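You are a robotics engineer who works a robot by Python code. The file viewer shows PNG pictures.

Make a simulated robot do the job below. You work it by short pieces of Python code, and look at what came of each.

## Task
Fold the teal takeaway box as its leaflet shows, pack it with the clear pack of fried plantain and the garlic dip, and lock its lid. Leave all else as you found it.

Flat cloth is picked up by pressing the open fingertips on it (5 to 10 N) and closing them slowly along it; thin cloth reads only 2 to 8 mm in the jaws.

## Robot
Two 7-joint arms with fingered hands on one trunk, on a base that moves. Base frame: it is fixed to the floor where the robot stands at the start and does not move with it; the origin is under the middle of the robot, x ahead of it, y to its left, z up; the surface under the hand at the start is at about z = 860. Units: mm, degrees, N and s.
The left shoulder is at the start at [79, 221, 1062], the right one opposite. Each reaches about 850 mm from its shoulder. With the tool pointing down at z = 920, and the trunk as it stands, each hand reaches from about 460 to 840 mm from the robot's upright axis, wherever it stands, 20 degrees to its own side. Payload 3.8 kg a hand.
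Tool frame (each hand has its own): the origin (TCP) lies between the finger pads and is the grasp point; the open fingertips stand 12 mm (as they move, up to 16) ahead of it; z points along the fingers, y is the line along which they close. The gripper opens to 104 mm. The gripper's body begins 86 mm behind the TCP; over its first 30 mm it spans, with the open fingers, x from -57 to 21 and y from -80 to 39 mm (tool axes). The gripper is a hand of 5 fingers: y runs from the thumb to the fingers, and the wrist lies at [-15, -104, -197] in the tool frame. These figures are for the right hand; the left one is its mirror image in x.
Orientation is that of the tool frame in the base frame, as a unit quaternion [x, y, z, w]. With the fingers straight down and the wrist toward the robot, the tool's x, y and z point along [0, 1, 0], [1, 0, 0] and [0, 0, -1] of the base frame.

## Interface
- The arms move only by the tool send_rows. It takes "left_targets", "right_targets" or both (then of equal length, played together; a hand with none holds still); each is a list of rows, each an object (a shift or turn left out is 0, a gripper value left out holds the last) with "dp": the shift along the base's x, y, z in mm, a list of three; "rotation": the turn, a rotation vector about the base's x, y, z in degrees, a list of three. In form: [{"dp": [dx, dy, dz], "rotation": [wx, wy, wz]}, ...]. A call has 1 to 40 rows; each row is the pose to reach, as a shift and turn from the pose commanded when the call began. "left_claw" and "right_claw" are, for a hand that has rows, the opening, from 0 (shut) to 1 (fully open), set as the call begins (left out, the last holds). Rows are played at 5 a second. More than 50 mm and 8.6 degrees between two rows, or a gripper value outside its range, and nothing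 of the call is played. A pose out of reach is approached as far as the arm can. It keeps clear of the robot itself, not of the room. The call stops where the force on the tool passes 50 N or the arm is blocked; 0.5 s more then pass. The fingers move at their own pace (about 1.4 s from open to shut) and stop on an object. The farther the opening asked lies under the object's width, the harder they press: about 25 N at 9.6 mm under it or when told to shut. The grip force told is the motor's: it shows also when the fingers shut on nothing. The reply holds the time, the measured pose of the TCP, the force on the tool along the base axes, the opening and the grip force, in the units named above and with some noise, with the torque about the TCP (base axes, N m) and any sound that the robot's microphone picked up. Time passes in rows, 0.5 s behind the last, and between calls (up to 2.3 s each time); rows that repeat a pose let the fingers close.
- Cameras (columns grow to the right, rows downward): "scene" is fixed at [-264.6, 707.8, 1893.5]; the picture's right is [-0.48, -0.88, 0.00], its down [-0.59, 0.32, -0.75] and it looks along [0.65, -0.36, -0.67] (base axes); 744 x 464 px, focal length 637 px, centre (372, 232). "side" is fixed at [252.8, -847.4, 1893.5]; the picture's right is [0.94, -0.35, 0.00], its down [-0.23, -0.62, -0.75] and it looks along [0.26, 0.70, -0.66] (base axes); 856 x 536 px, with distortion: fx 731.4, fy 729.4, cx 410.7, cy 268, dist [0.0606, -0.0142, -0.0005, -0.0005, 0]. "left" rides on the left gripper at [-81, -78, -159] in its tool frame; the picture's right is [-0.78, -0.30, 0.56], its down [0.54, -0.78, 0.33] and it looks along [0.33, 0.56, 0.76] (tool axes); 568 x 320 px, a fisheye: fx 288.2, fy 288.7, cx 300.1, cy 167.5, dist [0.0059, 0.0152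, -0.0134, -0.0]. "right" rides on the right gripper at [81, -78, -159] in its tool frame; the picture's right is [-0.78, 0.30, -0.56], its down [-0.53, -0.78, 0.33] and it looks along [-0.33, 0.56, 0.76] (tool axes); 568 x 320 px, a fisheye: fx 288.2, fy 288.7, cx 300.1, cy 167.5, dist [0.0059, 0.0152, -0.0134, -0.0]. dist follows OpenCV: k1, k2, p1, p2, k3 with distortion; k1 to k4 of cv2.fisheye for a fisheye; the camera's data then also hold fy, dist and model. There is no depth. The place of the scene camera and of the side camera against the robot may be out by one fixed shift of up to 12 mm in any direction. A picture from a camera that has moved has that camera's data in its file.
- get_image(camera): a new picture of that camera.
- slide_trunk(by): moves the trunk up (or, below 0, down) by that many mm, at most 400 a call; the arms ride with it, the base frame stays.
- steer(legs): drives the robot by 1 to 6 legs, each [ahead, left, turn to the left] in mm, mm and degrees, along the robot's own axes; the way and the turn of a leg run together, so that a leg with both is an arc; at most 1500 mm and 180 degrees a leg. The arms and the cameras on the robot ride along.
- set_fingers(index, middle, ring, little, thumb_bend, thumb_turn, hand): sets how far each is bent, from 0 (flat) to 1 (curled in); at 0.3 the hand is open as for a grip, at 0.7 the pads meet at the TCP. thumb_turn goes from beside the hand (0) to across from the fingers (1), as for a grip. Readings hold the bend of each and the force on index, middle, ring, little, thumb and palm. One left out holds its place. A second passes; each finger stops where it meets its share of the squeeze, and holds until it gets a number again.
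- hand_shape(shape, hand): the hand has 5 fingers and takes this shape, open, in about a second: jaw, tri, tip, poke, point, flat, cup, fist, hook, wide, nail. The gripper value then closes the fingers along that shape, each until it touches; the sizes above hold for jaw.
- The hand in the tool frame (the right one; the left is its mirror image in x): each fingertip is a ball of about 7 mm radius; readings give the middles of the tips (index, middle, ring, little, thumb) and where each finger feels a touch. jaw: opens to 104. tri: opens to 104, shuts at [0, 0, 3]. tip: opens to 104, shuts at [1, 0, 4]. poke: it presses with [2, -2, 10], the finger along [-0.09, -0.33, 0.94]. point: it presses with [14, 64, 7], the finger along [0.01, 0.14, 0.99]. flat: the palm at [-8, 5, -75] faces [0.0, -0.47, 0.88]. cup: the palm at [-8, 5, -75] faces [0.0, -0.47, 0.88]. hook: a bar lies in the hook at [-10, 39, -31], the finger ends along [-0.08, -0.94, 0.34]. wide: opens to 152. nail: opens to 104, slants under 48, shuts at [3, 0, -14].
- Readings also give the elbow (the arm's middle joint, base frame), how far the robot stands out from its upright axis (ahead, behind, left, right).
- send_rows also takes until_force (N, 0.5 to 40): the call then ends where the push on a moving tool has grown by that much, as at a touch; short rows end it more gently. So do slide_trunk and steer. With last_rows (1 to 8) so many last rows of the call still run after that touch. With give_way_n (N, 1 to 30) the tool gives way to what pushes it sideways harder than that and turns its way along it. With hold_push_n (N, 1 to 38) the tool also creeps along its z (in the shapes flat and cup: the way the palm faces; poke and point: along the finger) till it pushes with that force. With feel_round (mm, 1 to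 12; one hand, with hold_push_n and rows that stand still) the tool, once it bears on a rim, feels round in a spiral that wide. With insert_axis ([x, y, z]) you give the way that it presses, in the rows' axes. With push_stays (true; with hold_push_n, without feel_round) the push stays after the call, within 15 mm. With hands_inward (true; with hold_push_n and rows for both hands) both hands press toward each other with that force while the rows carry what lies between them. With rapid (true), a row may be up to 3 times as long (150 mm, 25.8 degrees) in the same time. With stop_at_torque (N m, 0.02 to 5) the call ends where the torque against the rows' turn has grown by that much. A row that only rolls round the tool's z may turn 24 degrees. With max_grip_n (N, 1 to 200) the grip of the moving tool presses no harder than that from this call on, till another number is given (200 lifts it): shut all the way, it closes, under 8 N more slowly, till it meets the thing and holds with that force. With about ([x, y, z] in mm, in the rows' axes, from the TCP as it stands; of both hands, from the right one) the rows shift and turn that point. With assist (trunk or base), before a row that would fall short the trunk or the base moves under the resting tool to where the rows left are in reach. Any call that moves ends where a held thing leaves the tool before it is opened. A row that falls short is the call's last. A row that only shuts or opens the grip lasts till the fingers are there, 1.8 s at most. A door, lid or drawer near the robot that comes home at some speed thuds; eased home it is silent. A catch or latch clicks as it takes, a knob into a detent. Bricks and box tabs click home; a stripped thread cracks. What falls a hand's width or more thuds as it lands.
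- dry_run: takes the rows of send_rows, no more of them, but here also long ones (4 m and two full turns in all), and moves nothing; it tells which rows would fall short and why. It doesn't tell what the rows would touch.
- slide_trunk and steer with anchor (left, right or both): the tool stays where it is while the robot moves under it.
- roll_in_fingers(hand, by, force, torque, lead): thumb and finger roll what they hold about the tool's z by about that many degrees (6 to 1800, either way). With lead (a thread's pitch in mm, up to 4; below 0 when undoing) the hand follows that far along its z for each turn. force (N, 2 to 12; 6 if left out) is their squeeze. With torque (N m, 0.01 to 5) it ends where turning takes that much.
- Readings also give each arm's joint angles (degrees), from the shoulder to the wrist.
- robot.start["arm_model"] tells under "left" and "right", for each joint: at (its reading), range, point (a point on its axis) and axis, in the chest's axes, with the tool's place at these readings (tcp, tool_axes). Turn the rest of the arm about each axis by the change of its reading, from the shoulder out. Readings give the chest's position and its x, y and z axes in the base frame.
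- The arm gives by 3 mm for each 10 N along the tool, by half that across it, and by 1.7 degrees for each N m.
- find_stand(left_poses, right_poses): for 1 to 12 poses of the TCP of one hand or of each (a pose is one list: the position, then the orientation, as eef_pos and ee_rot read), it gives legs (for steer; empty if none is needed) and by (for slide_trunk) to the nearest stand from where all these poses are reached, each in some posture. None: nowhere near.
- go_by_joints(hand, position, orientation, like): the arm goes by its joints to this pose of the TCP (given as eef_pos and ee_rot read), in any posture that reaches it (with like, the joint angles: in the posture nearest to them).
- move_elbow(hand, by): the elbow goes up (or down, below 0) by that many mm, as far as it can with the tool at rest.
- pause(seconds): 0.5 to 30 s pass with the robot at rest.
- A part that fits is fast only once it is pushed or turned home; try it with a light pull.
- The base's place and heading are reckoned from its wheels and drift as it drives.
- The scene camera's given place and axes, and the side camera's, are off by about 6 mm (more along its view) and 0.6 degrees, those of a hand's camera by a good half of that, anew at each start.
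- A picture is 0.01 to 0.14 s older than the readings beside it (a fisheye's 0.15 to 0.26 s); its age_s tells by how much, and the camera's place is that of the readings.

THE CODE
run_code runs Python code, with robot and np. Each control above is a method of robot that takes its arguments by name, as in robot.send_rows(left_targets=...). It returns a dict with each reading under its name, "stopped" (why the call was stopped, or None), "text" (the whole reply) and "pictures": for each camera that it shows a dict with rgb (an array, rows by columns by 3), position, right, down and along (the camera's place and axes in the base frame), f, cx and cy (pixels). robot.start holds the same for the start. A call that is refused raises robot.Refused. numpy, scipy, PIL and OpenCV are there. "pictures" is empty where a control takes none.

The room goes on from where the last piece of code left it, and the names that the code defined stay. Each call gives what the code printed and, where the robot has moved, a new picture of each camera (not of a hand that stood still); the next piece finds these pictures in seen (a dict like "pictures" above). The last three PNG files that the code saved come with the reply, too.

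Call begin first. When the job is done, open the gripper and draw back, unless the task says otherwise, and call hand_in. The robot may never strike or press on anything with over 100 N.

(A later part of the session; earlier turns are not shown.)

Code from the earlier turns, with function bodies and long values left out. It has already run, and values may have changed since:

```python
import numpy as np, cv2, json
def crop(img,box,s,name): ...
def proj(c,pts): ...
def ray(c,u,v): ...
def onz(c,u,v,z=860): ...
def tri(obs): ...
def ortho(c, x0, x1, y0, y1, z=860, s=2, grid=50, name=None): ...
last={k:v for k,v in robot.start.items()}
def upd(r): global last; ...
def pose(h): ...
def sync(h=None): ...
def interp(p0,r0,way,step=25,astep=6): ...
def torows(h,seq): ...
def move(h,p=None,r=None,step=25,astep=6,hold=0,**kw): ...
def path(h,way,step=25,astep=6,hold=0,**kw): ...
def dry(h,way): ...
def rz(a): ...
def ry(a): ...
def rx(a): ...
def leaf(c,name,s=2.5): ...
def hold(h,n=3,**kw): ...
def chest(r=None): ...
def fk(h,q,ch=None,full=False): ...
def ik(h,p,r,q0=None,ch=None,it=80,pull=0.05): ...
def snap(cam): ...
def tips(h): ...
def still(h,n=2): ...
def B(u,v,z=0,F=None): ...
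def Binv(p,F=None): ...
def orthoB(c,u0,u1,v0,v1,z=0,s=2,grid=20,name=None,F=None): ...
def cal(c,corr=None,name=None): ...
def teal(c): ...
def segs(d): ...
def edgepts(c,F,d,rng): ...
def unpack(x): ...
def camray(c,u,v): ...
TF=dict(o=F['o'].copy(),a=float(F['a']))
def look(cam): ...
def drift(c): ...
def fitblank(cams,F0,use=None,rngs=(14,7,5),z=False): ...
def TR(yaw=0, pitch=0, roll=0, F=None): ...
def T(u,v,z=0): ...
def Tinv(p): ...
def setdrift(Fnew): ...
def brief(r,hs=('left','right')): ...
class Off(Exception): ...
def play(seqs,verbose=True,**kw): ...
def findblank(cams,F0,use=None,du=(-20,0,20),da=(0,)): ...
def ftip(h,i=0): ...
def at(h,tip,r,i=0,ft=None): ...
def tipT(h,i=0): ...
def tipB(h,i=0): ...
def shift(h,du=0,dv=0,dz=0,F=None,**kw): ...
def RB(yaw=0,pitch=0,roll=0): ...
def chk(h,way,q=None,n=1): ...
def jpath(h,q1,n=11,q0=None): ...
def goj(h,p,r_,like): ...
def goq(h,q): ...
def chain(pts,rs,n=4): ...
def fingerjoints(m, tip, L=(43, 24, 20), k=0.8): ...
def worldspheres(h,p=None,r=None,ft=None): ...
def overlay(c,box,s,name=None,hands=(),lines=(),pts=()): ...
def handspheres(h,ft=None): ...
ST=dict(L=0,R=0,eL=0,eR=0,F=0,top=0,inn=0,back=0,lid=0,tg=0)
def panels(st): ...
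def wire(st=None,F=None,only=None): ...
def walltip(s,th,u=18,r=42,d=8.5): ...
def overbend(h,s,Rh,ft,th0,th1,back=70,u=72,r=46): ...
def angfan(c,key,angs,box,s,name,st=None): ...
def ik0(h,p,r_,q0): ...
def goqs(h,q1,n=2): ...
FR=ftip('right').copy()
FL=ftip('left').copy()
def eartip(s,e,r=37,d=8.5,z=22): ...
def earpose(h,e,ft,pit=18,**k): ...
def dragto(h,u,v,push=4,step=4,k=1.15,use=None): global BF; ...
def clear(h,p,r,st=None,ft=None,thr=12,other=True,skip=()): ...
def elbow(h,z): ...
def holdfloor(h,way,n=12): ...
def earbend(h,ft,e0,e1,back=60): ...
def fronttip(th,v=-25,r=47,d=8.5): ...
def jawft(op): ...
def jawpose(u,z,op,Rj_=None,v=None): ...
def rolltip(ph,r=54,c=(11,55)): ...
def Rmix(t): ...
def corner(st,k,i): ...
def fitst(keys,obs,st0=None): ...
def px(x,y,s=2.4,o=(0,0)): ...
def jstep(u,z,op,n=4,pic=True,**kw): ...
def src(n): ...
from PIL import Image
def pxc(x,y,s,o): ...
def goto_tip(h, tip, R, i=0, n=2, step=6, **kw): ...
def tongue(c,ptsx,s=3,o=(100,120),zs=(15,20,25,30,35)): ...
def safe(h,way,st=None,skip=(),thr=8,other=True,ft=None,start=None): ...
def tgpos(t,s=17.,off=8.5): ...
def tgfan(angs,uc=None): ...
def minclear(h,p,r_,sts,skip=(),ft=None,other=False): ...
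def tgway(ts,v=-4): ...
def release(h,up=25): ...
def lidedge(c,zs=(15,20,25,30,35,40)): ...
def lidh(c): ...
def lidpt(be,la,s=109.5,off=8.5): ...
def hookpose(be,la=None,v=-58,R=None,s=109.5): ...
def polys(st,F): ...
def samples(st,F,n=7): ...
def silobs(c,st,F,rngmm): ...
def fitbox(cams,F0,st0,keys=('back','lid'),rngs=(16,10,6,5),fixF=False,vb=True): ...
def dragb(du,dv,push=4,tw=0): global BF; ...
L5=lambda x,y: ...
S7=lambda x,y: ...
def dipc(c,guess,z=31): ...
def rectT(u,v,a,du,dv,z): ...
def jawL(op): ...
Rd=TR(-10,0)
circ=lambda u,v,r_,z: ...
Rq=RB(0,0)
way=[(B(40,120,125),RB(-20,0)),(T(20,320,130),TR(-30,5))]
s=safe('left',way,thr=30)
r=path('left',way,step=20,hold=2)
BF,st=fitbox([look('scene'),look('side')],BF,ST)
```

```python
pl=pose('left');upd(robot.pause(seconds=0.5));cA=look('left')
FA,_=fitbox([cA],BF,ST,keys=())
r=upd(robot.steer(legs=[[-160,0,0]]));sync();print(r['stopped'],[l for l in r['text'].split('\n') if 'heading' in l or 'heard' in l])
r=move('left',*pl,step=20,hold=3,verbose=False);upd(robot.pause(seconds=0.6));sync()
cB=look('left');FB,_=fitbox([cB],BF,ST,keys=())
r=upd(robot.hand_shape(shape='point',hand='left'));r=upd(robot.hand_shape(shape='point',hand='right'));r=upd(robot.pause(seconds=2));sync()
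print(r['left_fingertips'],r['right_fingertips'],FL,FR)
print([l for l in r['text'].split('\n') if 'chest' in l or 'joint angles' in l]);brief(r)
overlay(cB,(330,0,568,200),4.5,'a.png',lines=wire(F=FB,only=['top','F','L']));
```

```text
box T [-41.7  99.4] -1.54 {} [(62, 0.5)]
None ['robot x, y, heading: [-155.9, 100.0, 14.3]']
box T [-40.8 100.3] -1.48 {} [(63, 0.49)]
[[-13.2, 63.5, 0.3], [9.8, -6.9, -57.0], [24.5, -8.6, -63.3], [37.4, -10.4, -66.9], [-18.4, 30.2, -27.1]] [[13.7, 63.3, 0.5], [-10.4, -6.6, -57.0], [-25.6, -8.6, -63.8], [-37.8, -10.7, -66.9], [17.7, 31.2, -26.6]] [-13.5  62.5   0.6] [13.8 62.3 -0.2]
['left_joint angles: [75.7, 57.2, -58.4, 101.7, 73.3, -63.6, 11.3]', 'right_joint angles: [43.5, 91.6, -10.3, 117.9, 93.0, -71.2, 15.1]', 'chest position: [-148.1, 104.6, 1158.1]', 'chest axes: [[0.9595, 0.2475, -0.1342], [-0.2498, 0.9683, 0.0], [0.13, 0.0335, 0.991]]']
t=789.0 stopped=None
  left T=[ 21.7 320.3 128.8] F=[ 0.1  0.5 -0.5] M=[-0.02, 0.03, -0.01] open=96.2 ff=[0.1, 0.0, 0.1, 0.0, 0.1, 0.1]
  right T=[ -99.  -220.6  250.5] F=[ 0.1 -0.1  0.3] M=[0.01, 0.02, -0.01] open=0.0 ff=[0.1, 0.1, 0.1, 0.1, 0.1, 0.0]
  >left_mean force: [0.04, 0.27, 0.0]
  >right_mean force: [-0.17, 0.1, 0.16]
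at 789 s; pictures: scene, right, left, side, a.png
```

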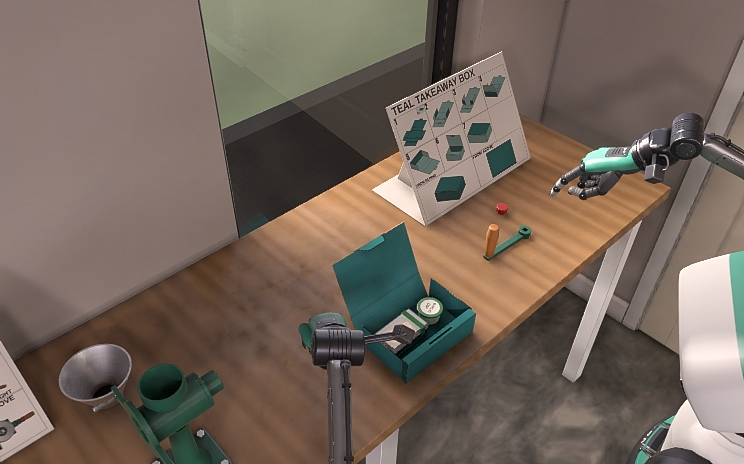

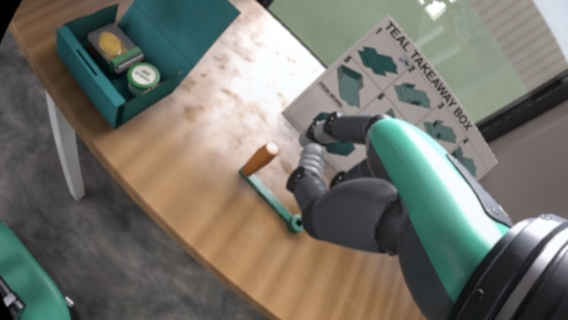

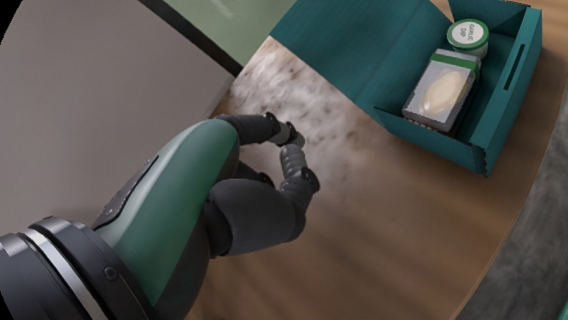

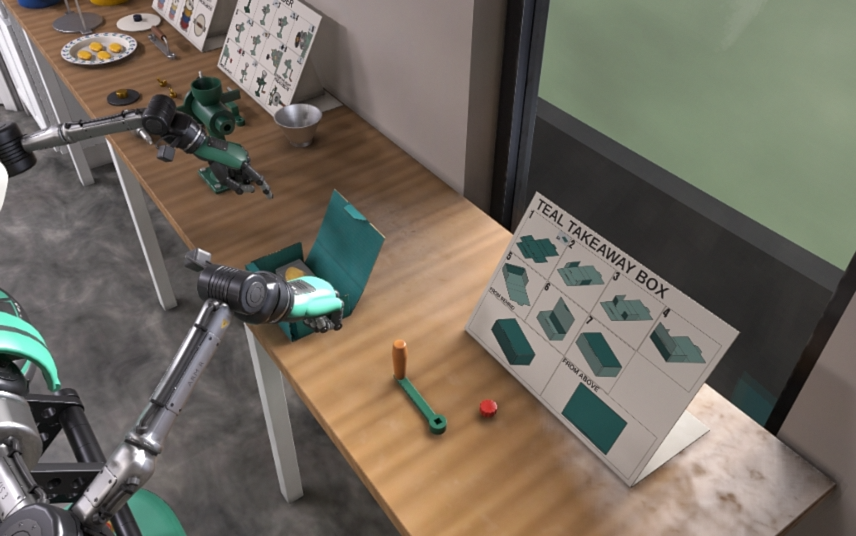

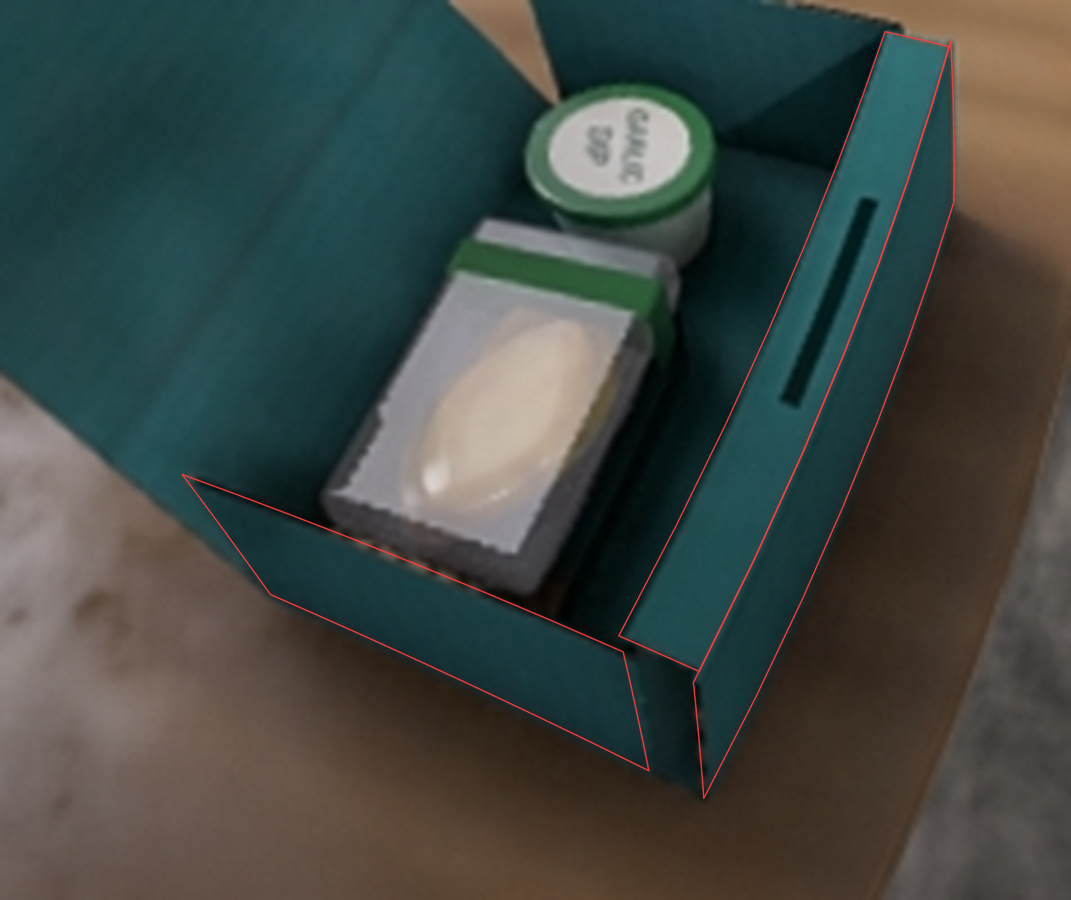

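```python
BF0=BF;BF=FB
print([Binv(onz(cB,*pxc(x,y,4.5,(330,0)),z=BF['o'][2]+56)).round(1).tolist() for x,y in((862,198),(878,201),(798,408),(779,402))])
BF=dict(o=T(-40.3,100.2,0),a=TF['a']-1.35)
DU=0.
VP=-12
def pushpose(be,la,v=None,s=None,off=8.5,du=0,dz=0):
    d=be+la;t=np.clip((d-90)/90,0,1)
    s=(108-9*t) if s is None else s
    u,z=lidpt(be,la,s,off)
    return at('right',B(u+du,VP if v is None else v,z+dz),RB(0,15*t),ft=FR)
seqS=[(58,6),(66,9),(75,12),(85,14),(92,16),(92,30),(92,45),(92,60),(91,72),(90,80),(90,90)]
q=[100,30,-85,80,65,-70,45]
for b,l in seqS:
    w=pushpose(b,l);print(b,l,clear('right',*w,st=dict(ST,back=b,lid=l),ft=None,thr=8,other=False),end=' ');q=ik0('right',*w,q)
sts=[dict(ST,back=92,lid=l) for l in (25,35,45)]
O=np.vstack([worldspheres('right',*pushpose(92,l))[0] for l in (15,30,45)])
res=[]
for v in (65,78):
    for yaw in (-30,-45,-60,-75,-90):
      for pitch in (0,12,24):
        for roll in (0,12,24):
            p,r_=at('left',B(11,v,63),RB(yaw,pitch,roll),ft=FL)
            m=minclear('left',p,r_,sts,skip=('top','F','inn','eL','L'),other=O)
            m2=minclear('left',p,r_,sts[:1],skip=('top','F','inn','eL'),other=False)
            res.append((m[0],v,yaw,pitch,roll,m[1],m2[1]))
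for x in sorted(res,reverse=True)[:25]:print(x)
```

```text
[[8.8, -31.5, 56.0], [5.0, -32.0, 56.0], [4.6, 30.9, 56.0], [8.8, 31.0, 56.0]]
58 6 ['lid:index9 -7', 'tg:index9 -6'] [100.6  20.2 -86.1  69.4  61.6 -72.4  54. ] 0.0 0.0 elbow [-226.7 -170.4  307.9]
66 9 ['lid:index9 -5', 'tg:index9 -5'] [101.9  23.8 -85.8  77.7  61.7 -75.8  57.7] 0.0 0.0 elbow [-232.3 -188.1  313.7]
75 12 ['lid:index9 -2', 'tg:index9 -2'] [102.8  27.4 -85.4  86.4  61.7 -79.   62. ] 0.0 0.0 elbow [-239.  -205.6  317.8]
85 14 ['lid:index9 0', 'tg:index9 0'] [103.   31.3 -85.7  96.5  59.9 -81.2  67.8] 0.0 0.0 elbow [-247.1 -224.   318.1]
92 16 ['lid:index9 2', 'tg:index9 2'] [102.8  33.9 -86.2 103.7  57.8 -82.5  72.3] 0.0 0.0 elbow [-252.9 -235.8  316.3]
92 30 ['lid:index12 2', 'tg:index9 5'] [101.9  36.4 -87.7 111.2  53.7 -83.4  77.7] 0.0 0.0 elbow [-258.6 -246.7  311.2]
92 45 ['lid:index12 2'] [100.4  38.2 -89.9 117.8  48.3 -84.1  83.2] 0.0 0.0 elbow [-263.  -254.7  303. ]
92 60 ['lid:index12 2'] [ 98.2  39.2 -92.9 122.5  41.6 -84.5  88.2] 0.0 0.0 elbow [-265.5 -258.9  292.1]
91 72 ['lid:index12 1'] [ 96.3  39.4 -95.5 124.5  36.1 -84.5  91.4] 0.0 0.0 elbow [-266.2 -259.8  282.6]
90 80 ['lid:index12 1'] [ 95.   39.3 -97.3 125.   32.5 -84.3  93.2] 0.0 0.0 elbow [-266.3 -259.5  276.1]
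90 90 ['lid:index12 1'] [ 93.1  39.  -99.8 125.2  27.2 -83.9  95.7] 0.0 0.0 elbow [-266.4 -258.4  266.4]
(99, 78, -30, 24, 24, '', 'L:index12 13')
(99, 78, -30, 24, 12, '', 'L:index12 13')
(99, 78, -30, 24, 0, '', 'L:index12 13')
(99, 78, -30, 12, 24, '', 'L:index12 13')
(99, 78, -30, 12, 12, '', 'L:index12 13')
(99, 78, -30, 12, 0, '', 'L:index12 13')
(99, 78, -45, 24, 24, '', 'L:index12 13')
(99, 78, -45, 24, 12, '', 'L:index12 13')
(99, 78, -45, 24, 0, '', 'L:index11 13')
(99, 78, -45, 12, 24, '', 'L:index12 14')
(99, 78, -45, 12, 12, '', 'L:index12 13')
(99, 78, -45, 12, 0, '', 'L:index12 13')
(99, 78, -60, 24, 24, '', 'L:index12 14')
(99, 78, -60, 24, 12, '', 'L:index11 13')
(99, 78, -60, 24, 0, '', 'L:index11 13')
(99, 78, -60, 12, 24, '', 'L:index12 14')
(99, 78, -60, 12, 12, '', 'L:index12 14')
(99, 78, -75, 24, 24, '', 'L:index11 13')
(99, 78, -75, 24, 12, '', 'L:index11 13')
(99, 78, -75, 24, 0, '', 'L:index11 13')
(99, 78, -90, 24, 24, '', 'L:index11 13')
(99, 65, -30, 24, 24, '', 'L:index12 26')
(99, 65, -30, 24, 12, '', 'L:index12 26')
(99, 65, -30, 24, 0, '', 'L:index11 25')
(99, 65, -30, 12, 24, '', 'L:index12 26')
at 789 s; pictures: none, as the robot has not moved
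```

```python
c0=look('left');p0,r0=pose('left')
cam_t=dict(pos=r0.inv().apply(c0['position']-p0),**{k:r0.inv().apply(c0[k]) for k in('right','down','along')})
def virt(p,r_):
    c=dict(c0);c['position']=p+r_.apply(cam_t['pos'])
    for k in('right','down','along'):c[k]=r_.apply(cam_t[k])
    return c
O=np.vstack([worldspheres('right',*pushpose(b,l))[0] for b,l in ((92,45),(91,72),(90,90))])
sts=[dict(ST,back=92,lid=l) for l in (45,70,88)]
res=[];ql=np.array(last['left_joint angles'])
import io,contextlib
for yaw in (-30,-45,-60,-75):
  for pitch in (10,25,40):
    for roll in (-15,0,15):
      for cv_ in (150,180,210):
        for cz in (110,140,170):
            r_=RB(yaw,pitch,roll);p=B(0,cv_,cz)-r_.apply(cam_t['pos'])
            uv=proj(virt(p,r_),np.array([B(7,31,56),B(7,-31,56),B(10,0,85)]))
            if uv[:,0].min()<335 or uv[:,0].max()>540 or uv[:,1].min()<20 or uv[:,1].max()>300:continue
            m=minclear('left',p,r_,sts,other=O)
            if m[0]<14:continue
            q,e1,e2,pts=ik('left',p,r_,ql,pull=0.0)
            if e1>1:continue
            res.append((np.hypot(cv_,cz-56).round(),yaw,pitch,roll,cv_,cz,m[1],uv[0].round().tolist(),q.round().tolist(),Tinv(pts[3]).round().tolist()))
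for x in sorted(res)[:14]:print(x)
```

```text
(np.float64(188.0), -75, 25, 15, 150, 170, 'lid:thumb8 20', [515.0, 107.0], [70.0, 28.0, -55.0, 67.0, 101.0, -47.0, -63.0], [-264.0, 460.0, 182.0])
(np.float64(188.0), -75, 40, 0, 150, 170, 'lid:thumb8 17', [500.0, 223.0], [66.0, 21.0, -47.0, 59.0, 118.0, -56.0, -72.0], [-263.0, 429.0, 159.0])
(np.float64(199.0), -75, 40, 15, 180, 140, 'lid:thumb8 24', [526.0, 101.0], [61.0, 27.0, -45.0, 65.0, 116.0, -46.0, -80.0], [-282.0, 461.0, 149.0])
(np.float64(199.0), -60, 40, 0, 180, 140, 'lid:thumb8 14', [532.0, 123.0], [60.0, 28.0, -45.0, 65.0, 116.0, -44.0, -69.0], [-288.0, 465.0, 143.0])
(np.float64(213.0), -75, 25, 15, 180, 170, 'lid:thumb8 20', [498.0, 76.0], [69.0, 31.0, -54.0, 67.0, 104.0, -50.0, -66.0], [-271.0, 473.0, 182.0])
(np.float64(213.0), -75, 40, 0, 180, 170, 'lid:thumb8 17', [489.0, 190.0], [65.0, 24.0, -46.0, 59.0, 120.0, -59.0, -73.0], [-267.0, 444.0, 161.0])
(np.float64(226.0), -75, 40, 15, 210, 140, 'lid:thumb8 26', [514.0, 80.0], [61.0, 30.0, -43.0, 64.0, 118.0, -49.0, -82.0], [-287.0, 472.0, 151.0])
(np.float64(226.0), -60, 40, 0, 210, 140, 'lid:thumb8 21', [526.0, 99.0], [59.0, 31.0, -44.0, 63.0, 118.0, -47.0, -71.0], [-292.0, 476.0, 145.0])
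(np.float64(226.0), -45, 40, -15, 210, 140, 'lid:thumb8 21', [540.0, 134.0], [56.0, 31.0, -42.0, 64.0, 119.0, -44.0, -62.0], [-301.0, 478.0, 135.0])
(np.float64(239.0), -75, 40, 0, 210, 170, 'lid:thumb8 17', [480.0, 165.0], [65.0, 26.0, -45.0, 58.0, 122.0, -61.0, -75.0], [-272.0, 456.0, 163.0])
(np.float64(239.0), -75, 40, 15, 210, 170, '', [537.0, 115.0], [63.0, 31.0, -44.0, 66.0, 117.0, -49.0, -78.0], [-284.0, 478.0, 162.0])
(np.float64(239.0), -60, 25, 0, 210, 170, 'lid:thumb12 25', [498.0, 74.0], [67.0, 35.0, -53.0, 66.0, 106.0, -51.0, -55.0], [-284.0, 492.0, 176.0])
(np.float64(239.0), -60, 40, 0, 210, 170, '', [540.0, 138.0], [62.0, 32.0, -44.0, 66.0, 117.0, -47.0, -66.0], [-290.0, 482.0, 156.0])
(np.float64(239.0), -45, 25, -15, 210, 170, 'lid:thumb12 23', [513.0, 116.0], [63.0, 37.0, -52.0, 68.0, 108.0, -47.0, -42.0], [-296.0, 501.0, 165.0])
at 789 s; pictures: none, as the robot has not moved
```

```python
rv=RB(-75,40,15);VIEW=(B(0,180,140)-rv.apply(cam_t['pos']),rv)
Lh=RB(-60,10,6)
way=[at('left',B(10,110,125),Lh,ft=FL),at('left',B(12,70,95),Lh,ft=FL),at('left',B(12,70,73),Lh,ft=FL)]
s=safe('left',way,thr=15);print(s);assert all(v[0]>3 for v in s.values())
ik0('left',*way[-1],last['left_joint angles'])
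holdfloor('left',way,n=8)
u0,z0=lidpt(ST['back'],ST['lid'],108)
R0_=RB(0,0)
way=[at('right',T(60,-120,250),RB(5,3),ft=FR),at('right',B(u0+25,VP,215),R0_,ft=FR),at('right',B(u0+22,VP,z0+3),R0_,ft=FR)]
s=safe('right',way,thr=20);print(s);assert all(v[0]>3 for v in s.values())
print(dry('right',way+[pushpose(b,l) for b,l in seqS[1:]])['text'][:60])
r=path('right',way,step=20,hold=3);sync('right');print(tipB('right'),r['right_joint angles'],Tinv(np.array(r['right_elbow'])))
F1,st=fitbox([look('scene'),look('side')],BF,ST)
```

```text
{'eL': (10.0, 'index12', '17/18'), 'F': (15.0, 'index12', '17/18'), 'top': (10.0, 'index12', '17/18'), 'inn': (11.0, 'index12', '17/18')}
[ 65.8  57.2 -61.4 111.5  80.4 -49.9 -15.5] 0.0 0.0 elbow [-350.7  576.4  208.6]
t=795.4 stopped=None
  left T=[-43.4 228.5  50.2] F=[-1.2  1.7  6.9] M=[-0.42, -0.23, -0.01] open=95.8 ff=[7.4, 0.0, 0.1, 0.0, 0.0, 0.0]
  >left_mean force: [-0.68, 1.23, 5.83]
  >left_still pressing with: 8
  >left_touch: [[-15.5, 62.9, 5.2], -, -, -, -]
  >right_mean force: [0.15, 0.13, 0.01]
hold at [12.  68.5 60.2]
{'lid': (8.0, 'thumb12', '45/46'), 'tg': (-1.0, 'thumb8', '45/46')}
Traceback (most recent call last):
  File "code153", line 11, in <module>
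    s=safe('right',way,thr=20);print(s);assert all(v[0]>3 for v in s.values())
                                               ~~~^^^^^^^^^^^^^^^^^^^^^^^^^^^^
AssertionError
at 795 s; pictures: scene, left, side
```

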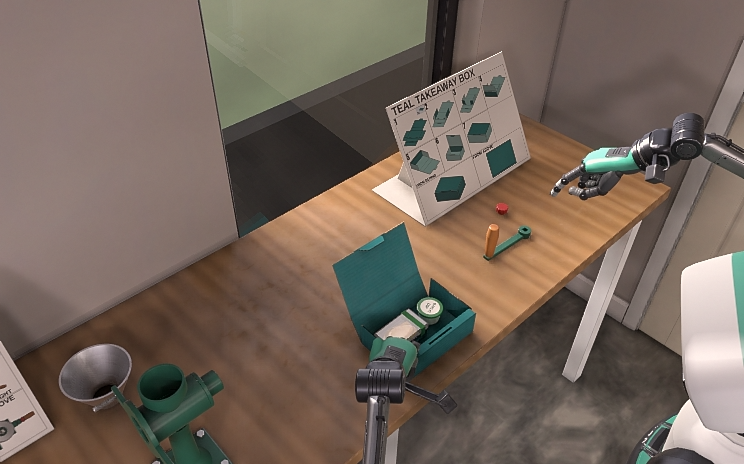

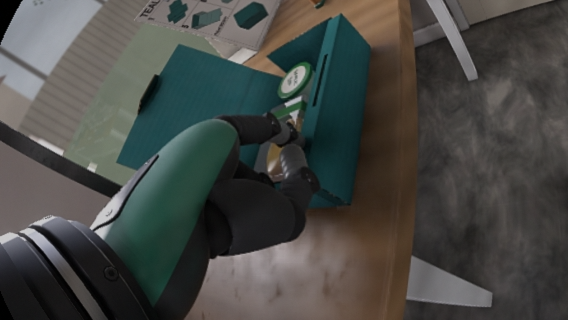

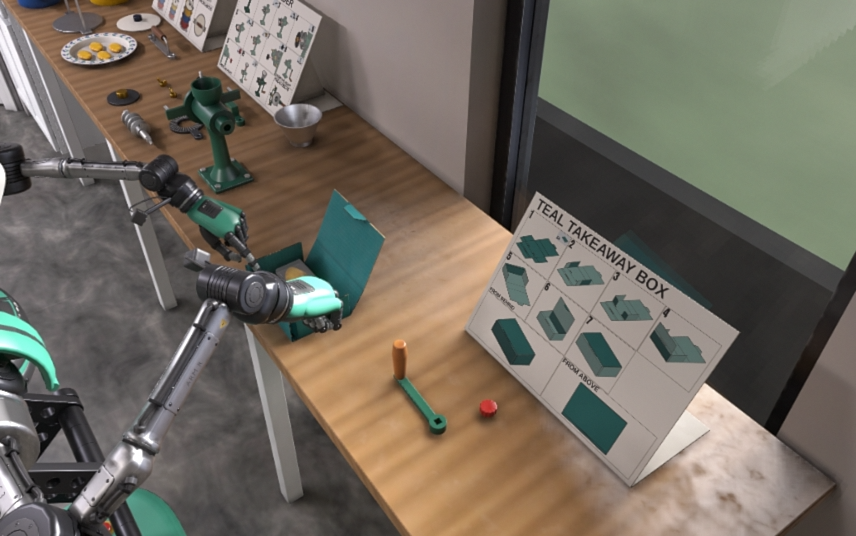

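```python
def pushpose(be,la,v=None,s=None,off=8.5,du=0,dz=0):
    d=be+la;t=np.clip((d-90)/90,0,1)
    s=(109-10*t) if s is None else s
    pitch=np.interp(d,[64,95,180],[-12,0,15])
    u,z=lidpt(be,la,s,off)
    return at('right',B(u+du,VP if v is None else v,z+dz),RB(0,pitch),ft=FR)
def partclear(h,p,r_,st,parts):
    S,lab=worldspheres(h,p,r_);C=Binv(S[:,:3]);out={}
    for k in('lid','tg','top','F'):
        o,a,b=panels(st)[k]
        s=np.clip((C-o)@a/(a@a),0,1);t=np.clip((C-o)@b/(b@b),0,1);d=np.linalg.norm(C-o-s[:,None]*a-t[:,None]*b,axis=1)-S[:,3]
        m=np.isin(lab,parts);j=np.argmin(np.where(m,d,999));out[k]=(str(lab[j]),int(d[j]))
    return {k:v for k,v in out.items() if v[1]<15}
for b,l in seqS:
    w=pushpose(b,l);print(b,l,partclear('right',*w,dict(ST,back=b,lid=l),['thumb','middle','ring','little','palm']),clear('right',*w,st=dict(ST,back=b,lid=l),thr=5,other=False))
u0,z0=lidpt(ST['back'],ST['lid'],109)
R0_=RB(0,-12)
way=[at('right',T(60,-120,250),RB(5,0),ft=FR),at('right',B(u0+20,VP,215),R0_,ft=FR),at('right',B(u0+14,VP,z0+2),R0_,ft=FR)]
s=safe('right',way,thr=20);print(s)
print(dry('right',way+[pushpose(b,l) for b,l in seqS[1:]])['text'][:60])
```

```text
58 6 {'tg': ('thumb', 1)} ['lid:index9 -5', 'tg:index9 -5']
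66 9 {'tg': ('thumb', 4)} ['lid:index9 -3', 'tg:index9 -3']
75 12 {'tg': ('thumb', 8)} ['lid:index9 -1', 'tg:index9 -1']
85 14 {'tg': ('thumb', 11)} ['lid:index9 1', 'tg:index9 1']
92 16 {'tg': ('thumb', 13)} ['lid:index12 2', 'tg:index9 2']
92 30 {'tg': ('thumb', 14)} ['lid:index12 2']
92 45 {'lid': ('thumb', 14), 'tg': ('thumb', 14)} ['lid:index12 2']
92 60 {} ['lid:index12 2']
91 72 {} ['lid:index12 1']
90 80 {} ['lid:index12 1']
90 90 {} ['lid:index12 1']
{'lid': (9.0, 'index9', '44/45'), 'tg': (7.0, 'thumb12', '44/45')}
every row is in reach
right fingertips at the last pose, as now bent (base frame): [[386.0, 206.0, 928.0], [311.0, 164.0, 965.0], [311.0, 148.0, 971.0], [312.0, 136.0, 974.0], [348.0, 201.0, 946.0]]
every row is in reach
right fingertips at the last pose, as
at 795 s; pictures: scene, side
```

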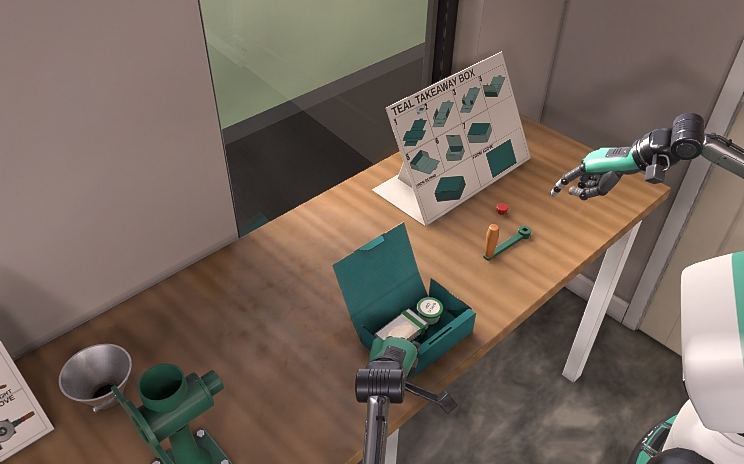

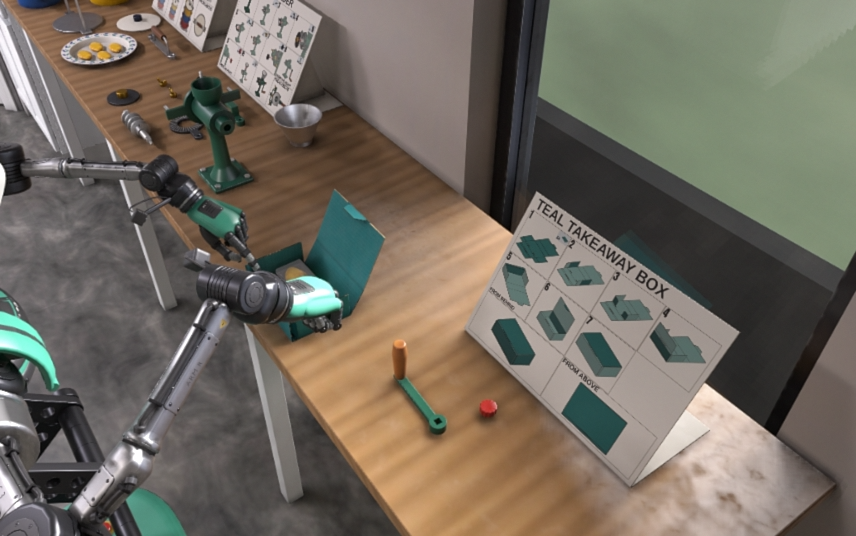

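```python
r=path('right',way,step=20,hold=3);sync('right');print(tipB('right'),r['right_joint angles'],Tinv(np.array(r['right_elbow'])))
way=[pushpose(58,6,du=6,dz=1),pushpose(66,9,du=3)]+[pushpose(b,l) for b,l in ((75,12),(85,14),(92,16),(92,30))]
r=path('right',way,step=6,hold=3);print(tipB('right'))
cs=[look('scene'),look('side')]
F1,st=fitbox(cs,BF,dict(ST,back=92,lid=30))
overlay(look('left'),(100,0,420,260),3,'a.png',lines=wire(st,only=['lid','back','tg','top']));
overlay(look('right'),(100,40,420,320),3,'b.png',lines=wire(st,only=['lid','tg','top']));
```

```text
t=801.8 stopped=None
  right T=[131.1  71.6 157.4] F=[0.2 0.4 0.6] M=[0.04, -0.02, -0.01] open=0.0 ff=[0.0, 0.0, 0.0, 0.0, 0.0, 0.0]
  >left_mean force: [-0.43, 1.31, 8.22]
  >left_still pressing with: 8
  >left_touch: [[-15.0, 61.1, 4.4], -, -, -, -]
  >right_mean force: [0.15, 0.25, 0.17]
[233.9 -10.8 143.7] [95.7, 3.1, -61.0, 39.0, 52.3, -84.9, 31.9] [-213.6  -86.4  291.2]
t=808.6 stopped=None
  right T=[-24.3  74.4 148.6] F=[ 1.7 -0.3 -0.1] M=[-0.02, -0.01, -0.03] open=95.9 ff=[0.9, 0.0, 0.1, 0.0, 0.0, 0.1]
  >left_mean force: [0.37, 1.04, 8.02]
  >left_still pressing with: 8
  >left_touch: [[-14.4, 63.2, 5.5], -, -, -, -]
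  >right_mean force: [0.61, 0.0, 0.02]
  >right_touch: [[13.5, 57.0, 3.4], -, -, -, -]
[ 78.2 -11.6 153.5]
box T [-39.4  98.3] -0.78 {'back': 93.9, 'lid': 28.0} [(71, 0.87), (68, 1.45)]
at 809 s; pictures: scene, right, left, side, a.png, b.png
```

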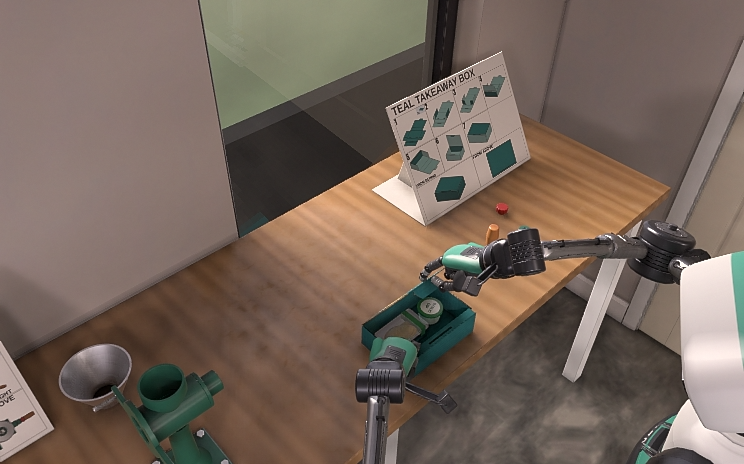

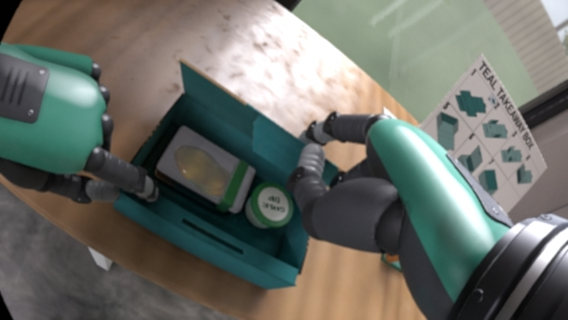

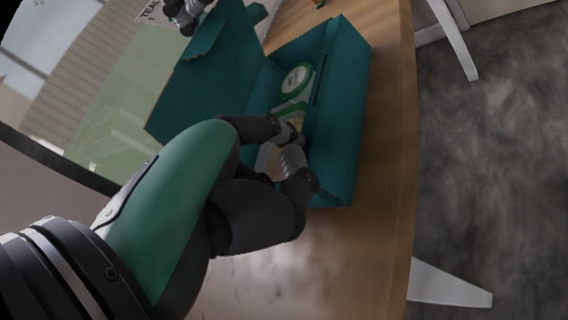

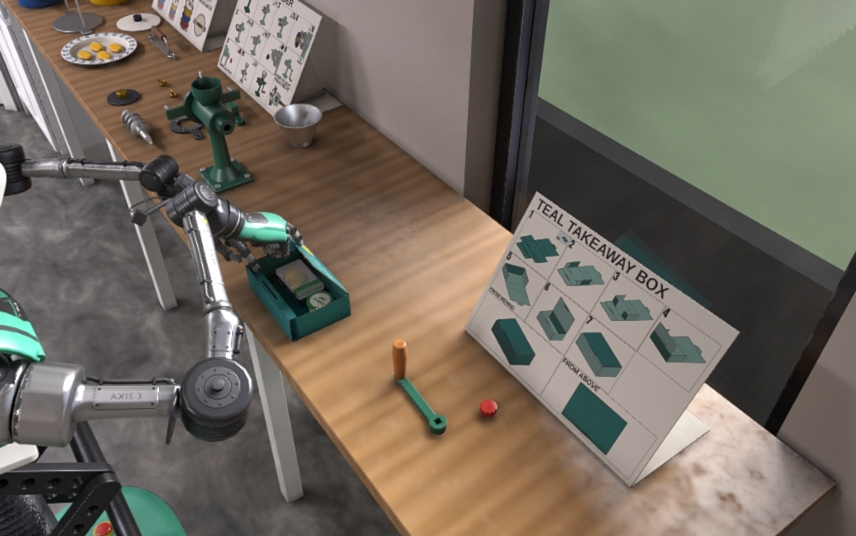

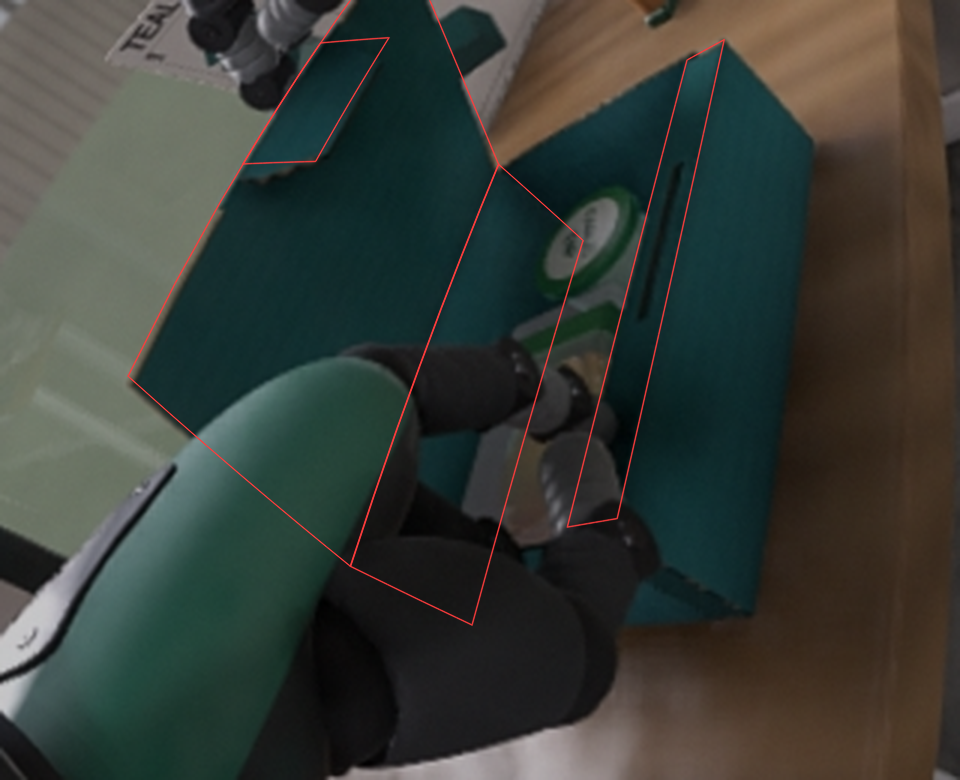

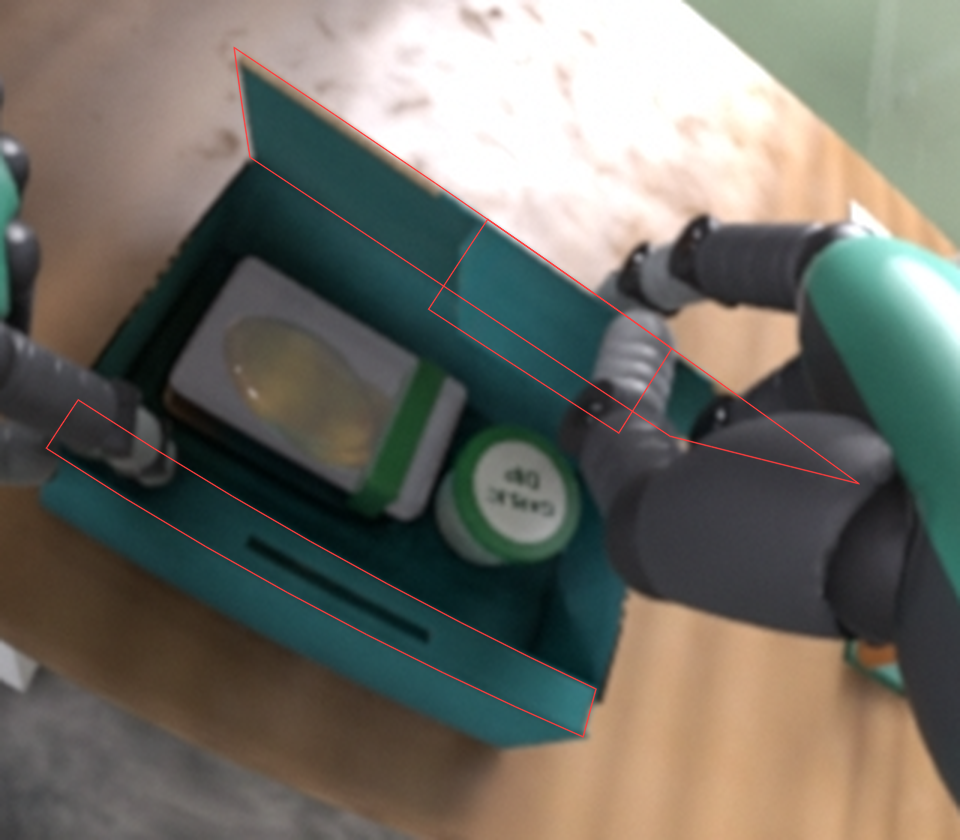

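```python
r=path('right',[pushpose(92,40),pushpose(92,50)],step=5,hold=3);print(tipB('right'))
ST.update(back=93,lid=49)
for n in (4,1.5): r=hold('left',5,hold_push_n=n,push_stays=True,verbose=False)
sync('left');r=shift('left',dz=8,step=1.5,hold=1);sync('left')
way=[at('left',B(0,100,85),Lh,ft=FL),at('left',B(20,160,95),RB(-68,25,10),ft=FL),VIEW]
s=safe('left',way,thr=25);print(s);assert all(v[0]>3 for v in s.values())
print(dry('left',way)['text'][:30])
r=path('left',way,step=14,hold=3);sync('left');upd(robot.pause(seconds=0.5))
cs=[look('scene'),look('side')]
F1,st=fitbox(cs,BF,ST)
overlay(look('left'),(300,0,568,260),3.6,'a.png',lines=wire(st,only=['lid','back','tg','top']));
```

```text
t=811.2 stopped=None
  right T=[-52.2  74.6 120.8] F=[ 0.1 -0.3  0.4] M=[-0.02, 0.02, -0.03] open=95.9 ff=[0.6, 0.1, 0.0, 0.1, 0.0, 0.0]
  >left_mean force: [-0.05, 0.61, 8.1]
  >left_still pressing with: 8
  >left_touch: [[-15.3, 62.3, 5.2], -, -, -, -]
  >right_mean force: [0.43, 0.15, 0.76]
  >right_touch: [[14.2, 57.9, 4.1], -, -, -, -]
[ 50.9 -12.4 129.6]
t=815.6 stopped=None
  left T=[-44.2 229.7  58.5] F=[ 0.  -0.3  0.6] M=[-0.01, -0.01, 0.0] open=96.0 ff=[0.0, 0.1, 0.0, 0.0, 0.1, 0.1]
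  >right_touch: [[14.0, 58.2, 3.3], -, -, -, -]
{'L': (18.0, 'index12', '1/32'), 'eL': (10.0, 'index12', '0/32'), 'F': (12.0, 'index12', '0/32'), 'top': (10.0, 'index12', '0/32'), 'inn': (12.0, 'index12', '0/32'), 'lid': (3.0, 'index12', '19/32')}
Traceback (most recent call last):
  File "code156", line 7, in <module>
    s=safe('left',way,thr=25);print(s);assert all(v[0]>3 for v in s.values())
                                              ~~~^^^^^^^^^^^^^^^^^^^^^^^^^^^^
AssertionError
at 816 s; pictures: scene, right, left, side
```

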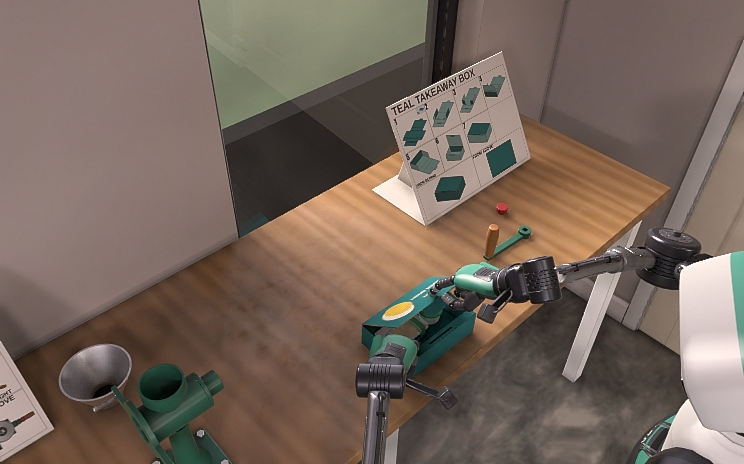

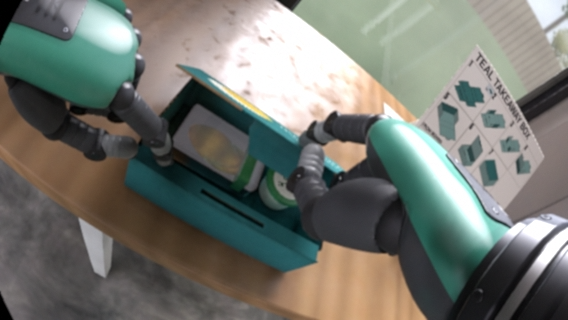

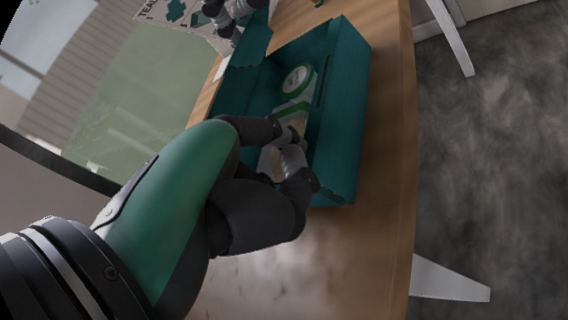

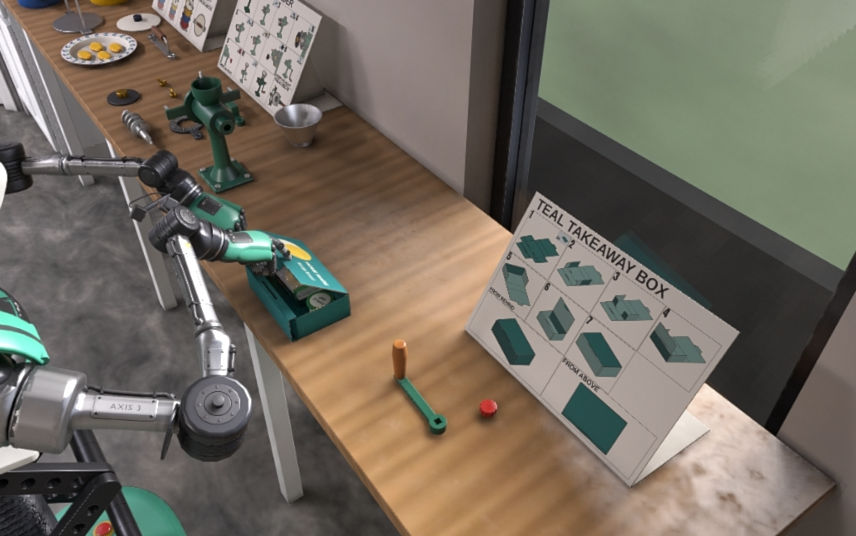

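```python
tv=Binv(VIEW[0]+VIEW[1].apply(FL));print(tv)
way=[at('left',B(-5,110,90),Lh,ft=FL),at('left',B(10,170,130),RB(-68,25,10),ft=FL),at('left',B(tv[0],tv[1]+60,tv[2]+15),rv,ft=FL),VIEW]
s=safe('left',way,thr=25);print(s);assert all(v[0]>7 for v in s.values())
print(dry('left',way)['text'][:30])
r=path('left',way,step=14,hold=3);sync('left');upd(robot.pause(seconds=0.5))
cs=[look('scene'),look('side')]
F1,st=fitbox(cs,BF,ST)
overlay(look('left'),(300,0,568,260),3.6,'a.png',lines=wire(st,only=['lid','back','tg','top']));
```

```text
[153.8  20.4 124.5]
{'L': (18.0, 'index12', '0/38'), 'eL': (10.0, 'index12', '0/38'), 'F': (12.0, 'index12', '0/38'), 'top': (10.0, 'index12', '0/38'), 'inn': (12.0, 'index12', '0/38')}
every row is in reach
left fingertips at the last pose, as now bent (base frame): [[496.0, 264.0, 987.0], [460.0, 350.0, 989.0], [467.0, 363.0, 995.0], [474.0, 372.0, 1000.0], [467.0, 294.0, 986.0]]
every row is in reach
left fin
t=821.8 stopped=None
  left T=[116.6 170.2  88. ] F=[ 0.7  0.6 -1.1] M=[-0.02, -0.04, -0.01] open=96.0 ff=[0.0, 0.1, 0.0, 0.0, 0.0, 0.1]
  >left_mean force: [0.02, 0.19, -0.3]
  >right_mean force: [0.35, 0.1, 0.27]
  >right_touch: [[14.8, 58.0, 4.5], -, -, -, -]
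box T [-39.5  99. ] -1.35 {'back': 91.8, 'lid': 49.1} [(71, 0.97), (71, 0.57)]
at 822 s; pictures: scene, right, left, side, a.png
```

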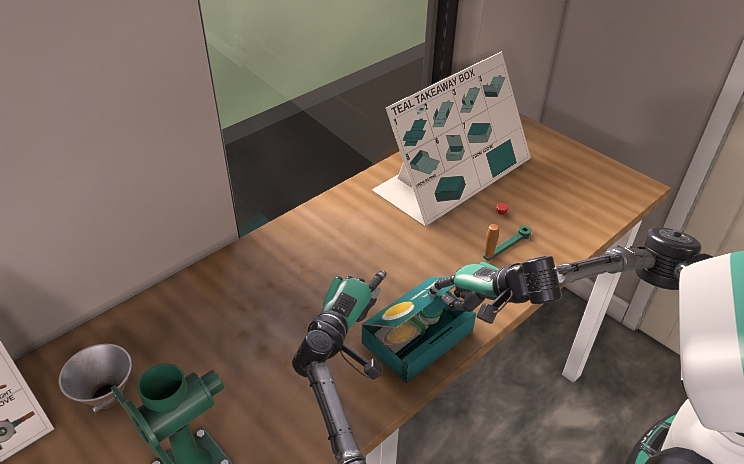

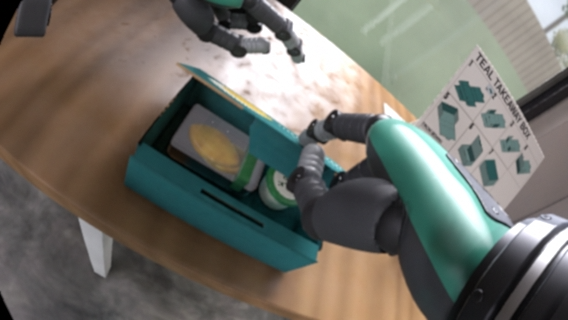

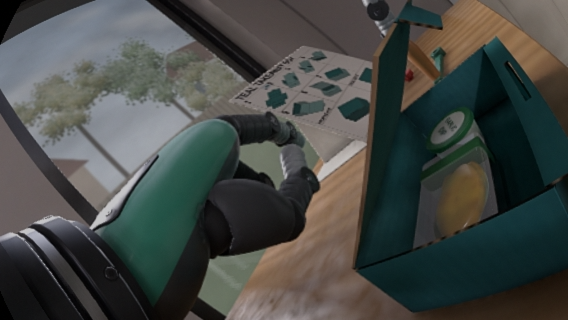

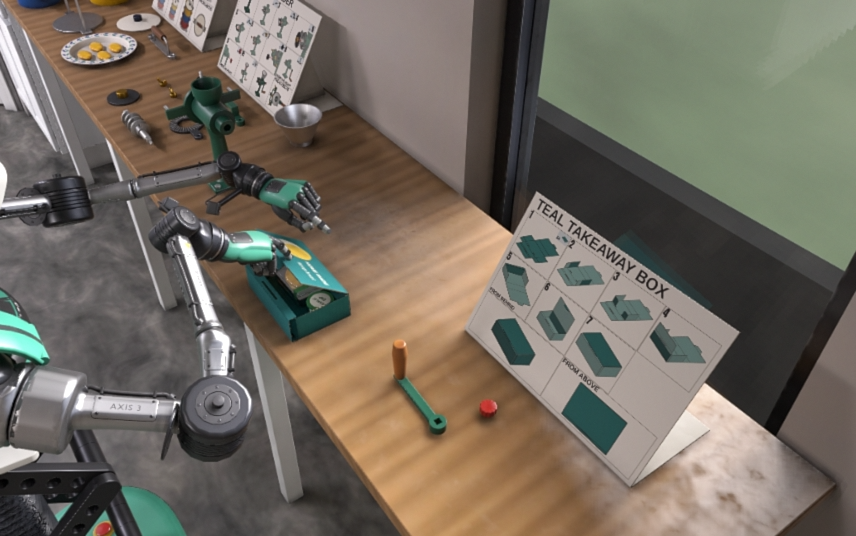

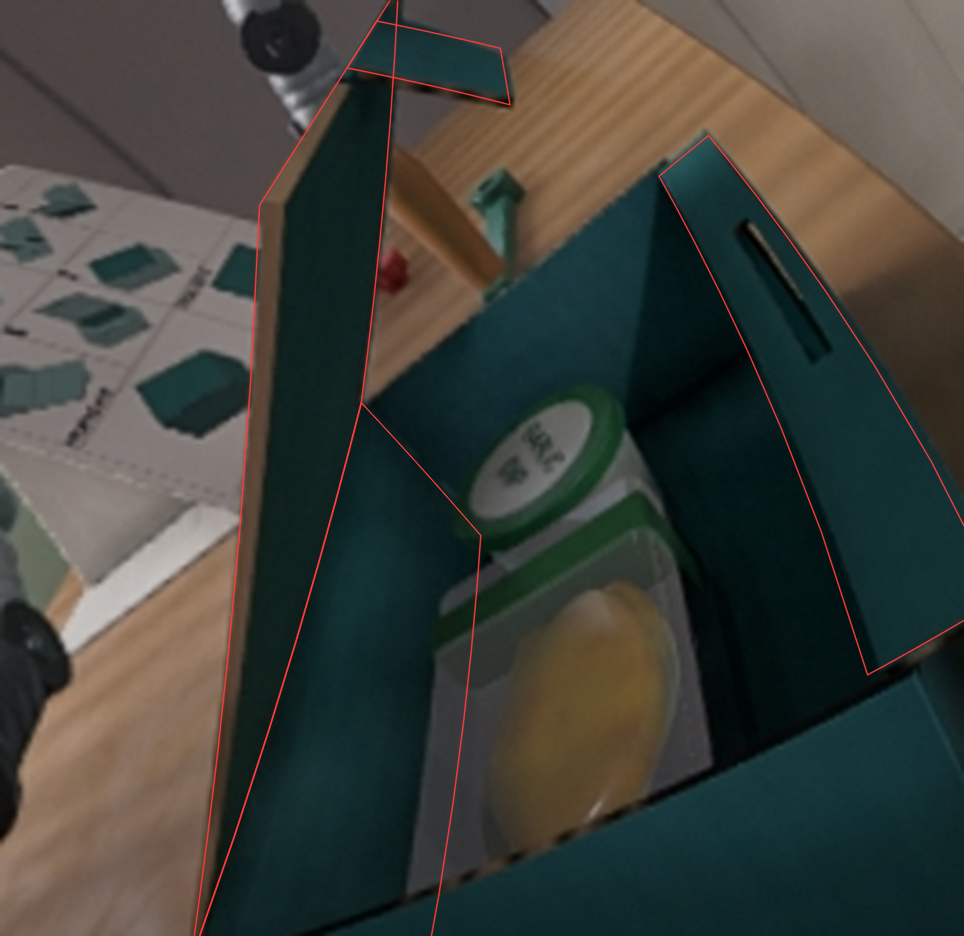

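```python
def grid_uz(v,us,zs): return [[B(u,v,zs[0]),B(u,v,zs[-1])] for u in us]+[[B(us[0],v,z),B(us[-1],v,z)] for z in zs]
def onv(c,x,y,v):
    o=Binv(c['position']);d=Binv(c['position']+ray(c,x,y))-o;return o+d*(v-o[1])/d[1]
def shots(tag=''):
    upd(robot.pause(seconds=0.5));cl=look('left');cr=look('right')
    a=overlay(cl,(440,20,560,140),7);b=overlay(cr,(190,130,330,270),6)
    Image.fromarray(np.hstack([a,b])).save('a.png');return cl,cr
r=path('right',[pushpose(92,60),pushpose(91.5,67),pushpose(91,72)],step=4,hold=3);print(tipB('right'))
F1,st=fitbox([look('scene'),look('side')],BF,dict(ST,back=91,lid=72))
cl,cr=shots()
overlay(cl,(300,0,568,320),3,'b.png',lines=wire(st,only=['lid','back','tg','top']));
```

```text
t=826.3 stopped=None
  right T=[-67.7  74.9  84.1] F=[-0.2 -0.1 -0.6] M=[0.04, -0.02, -0.04] open=0.0 ff=[0.5, 0.0, 0.1, 0.0, 0.0, 0.1]
  >left_mean force: [-0.13, -0.03, 0.13]
  >right_mean force: [0.07, 0.26, 0.61]
  >right_touch: [[13.7, 59.7, 6.3], -, -, -, -]
[ 35.1 -12.3  97.5]
box T [-39.8  98.7] -1.21 {'back': 91.9, 'lid': 70.2} [(60, 0.41), (61, 0.49)]
at 827 s; pictures: scene, right, side, a.png, b.png
```

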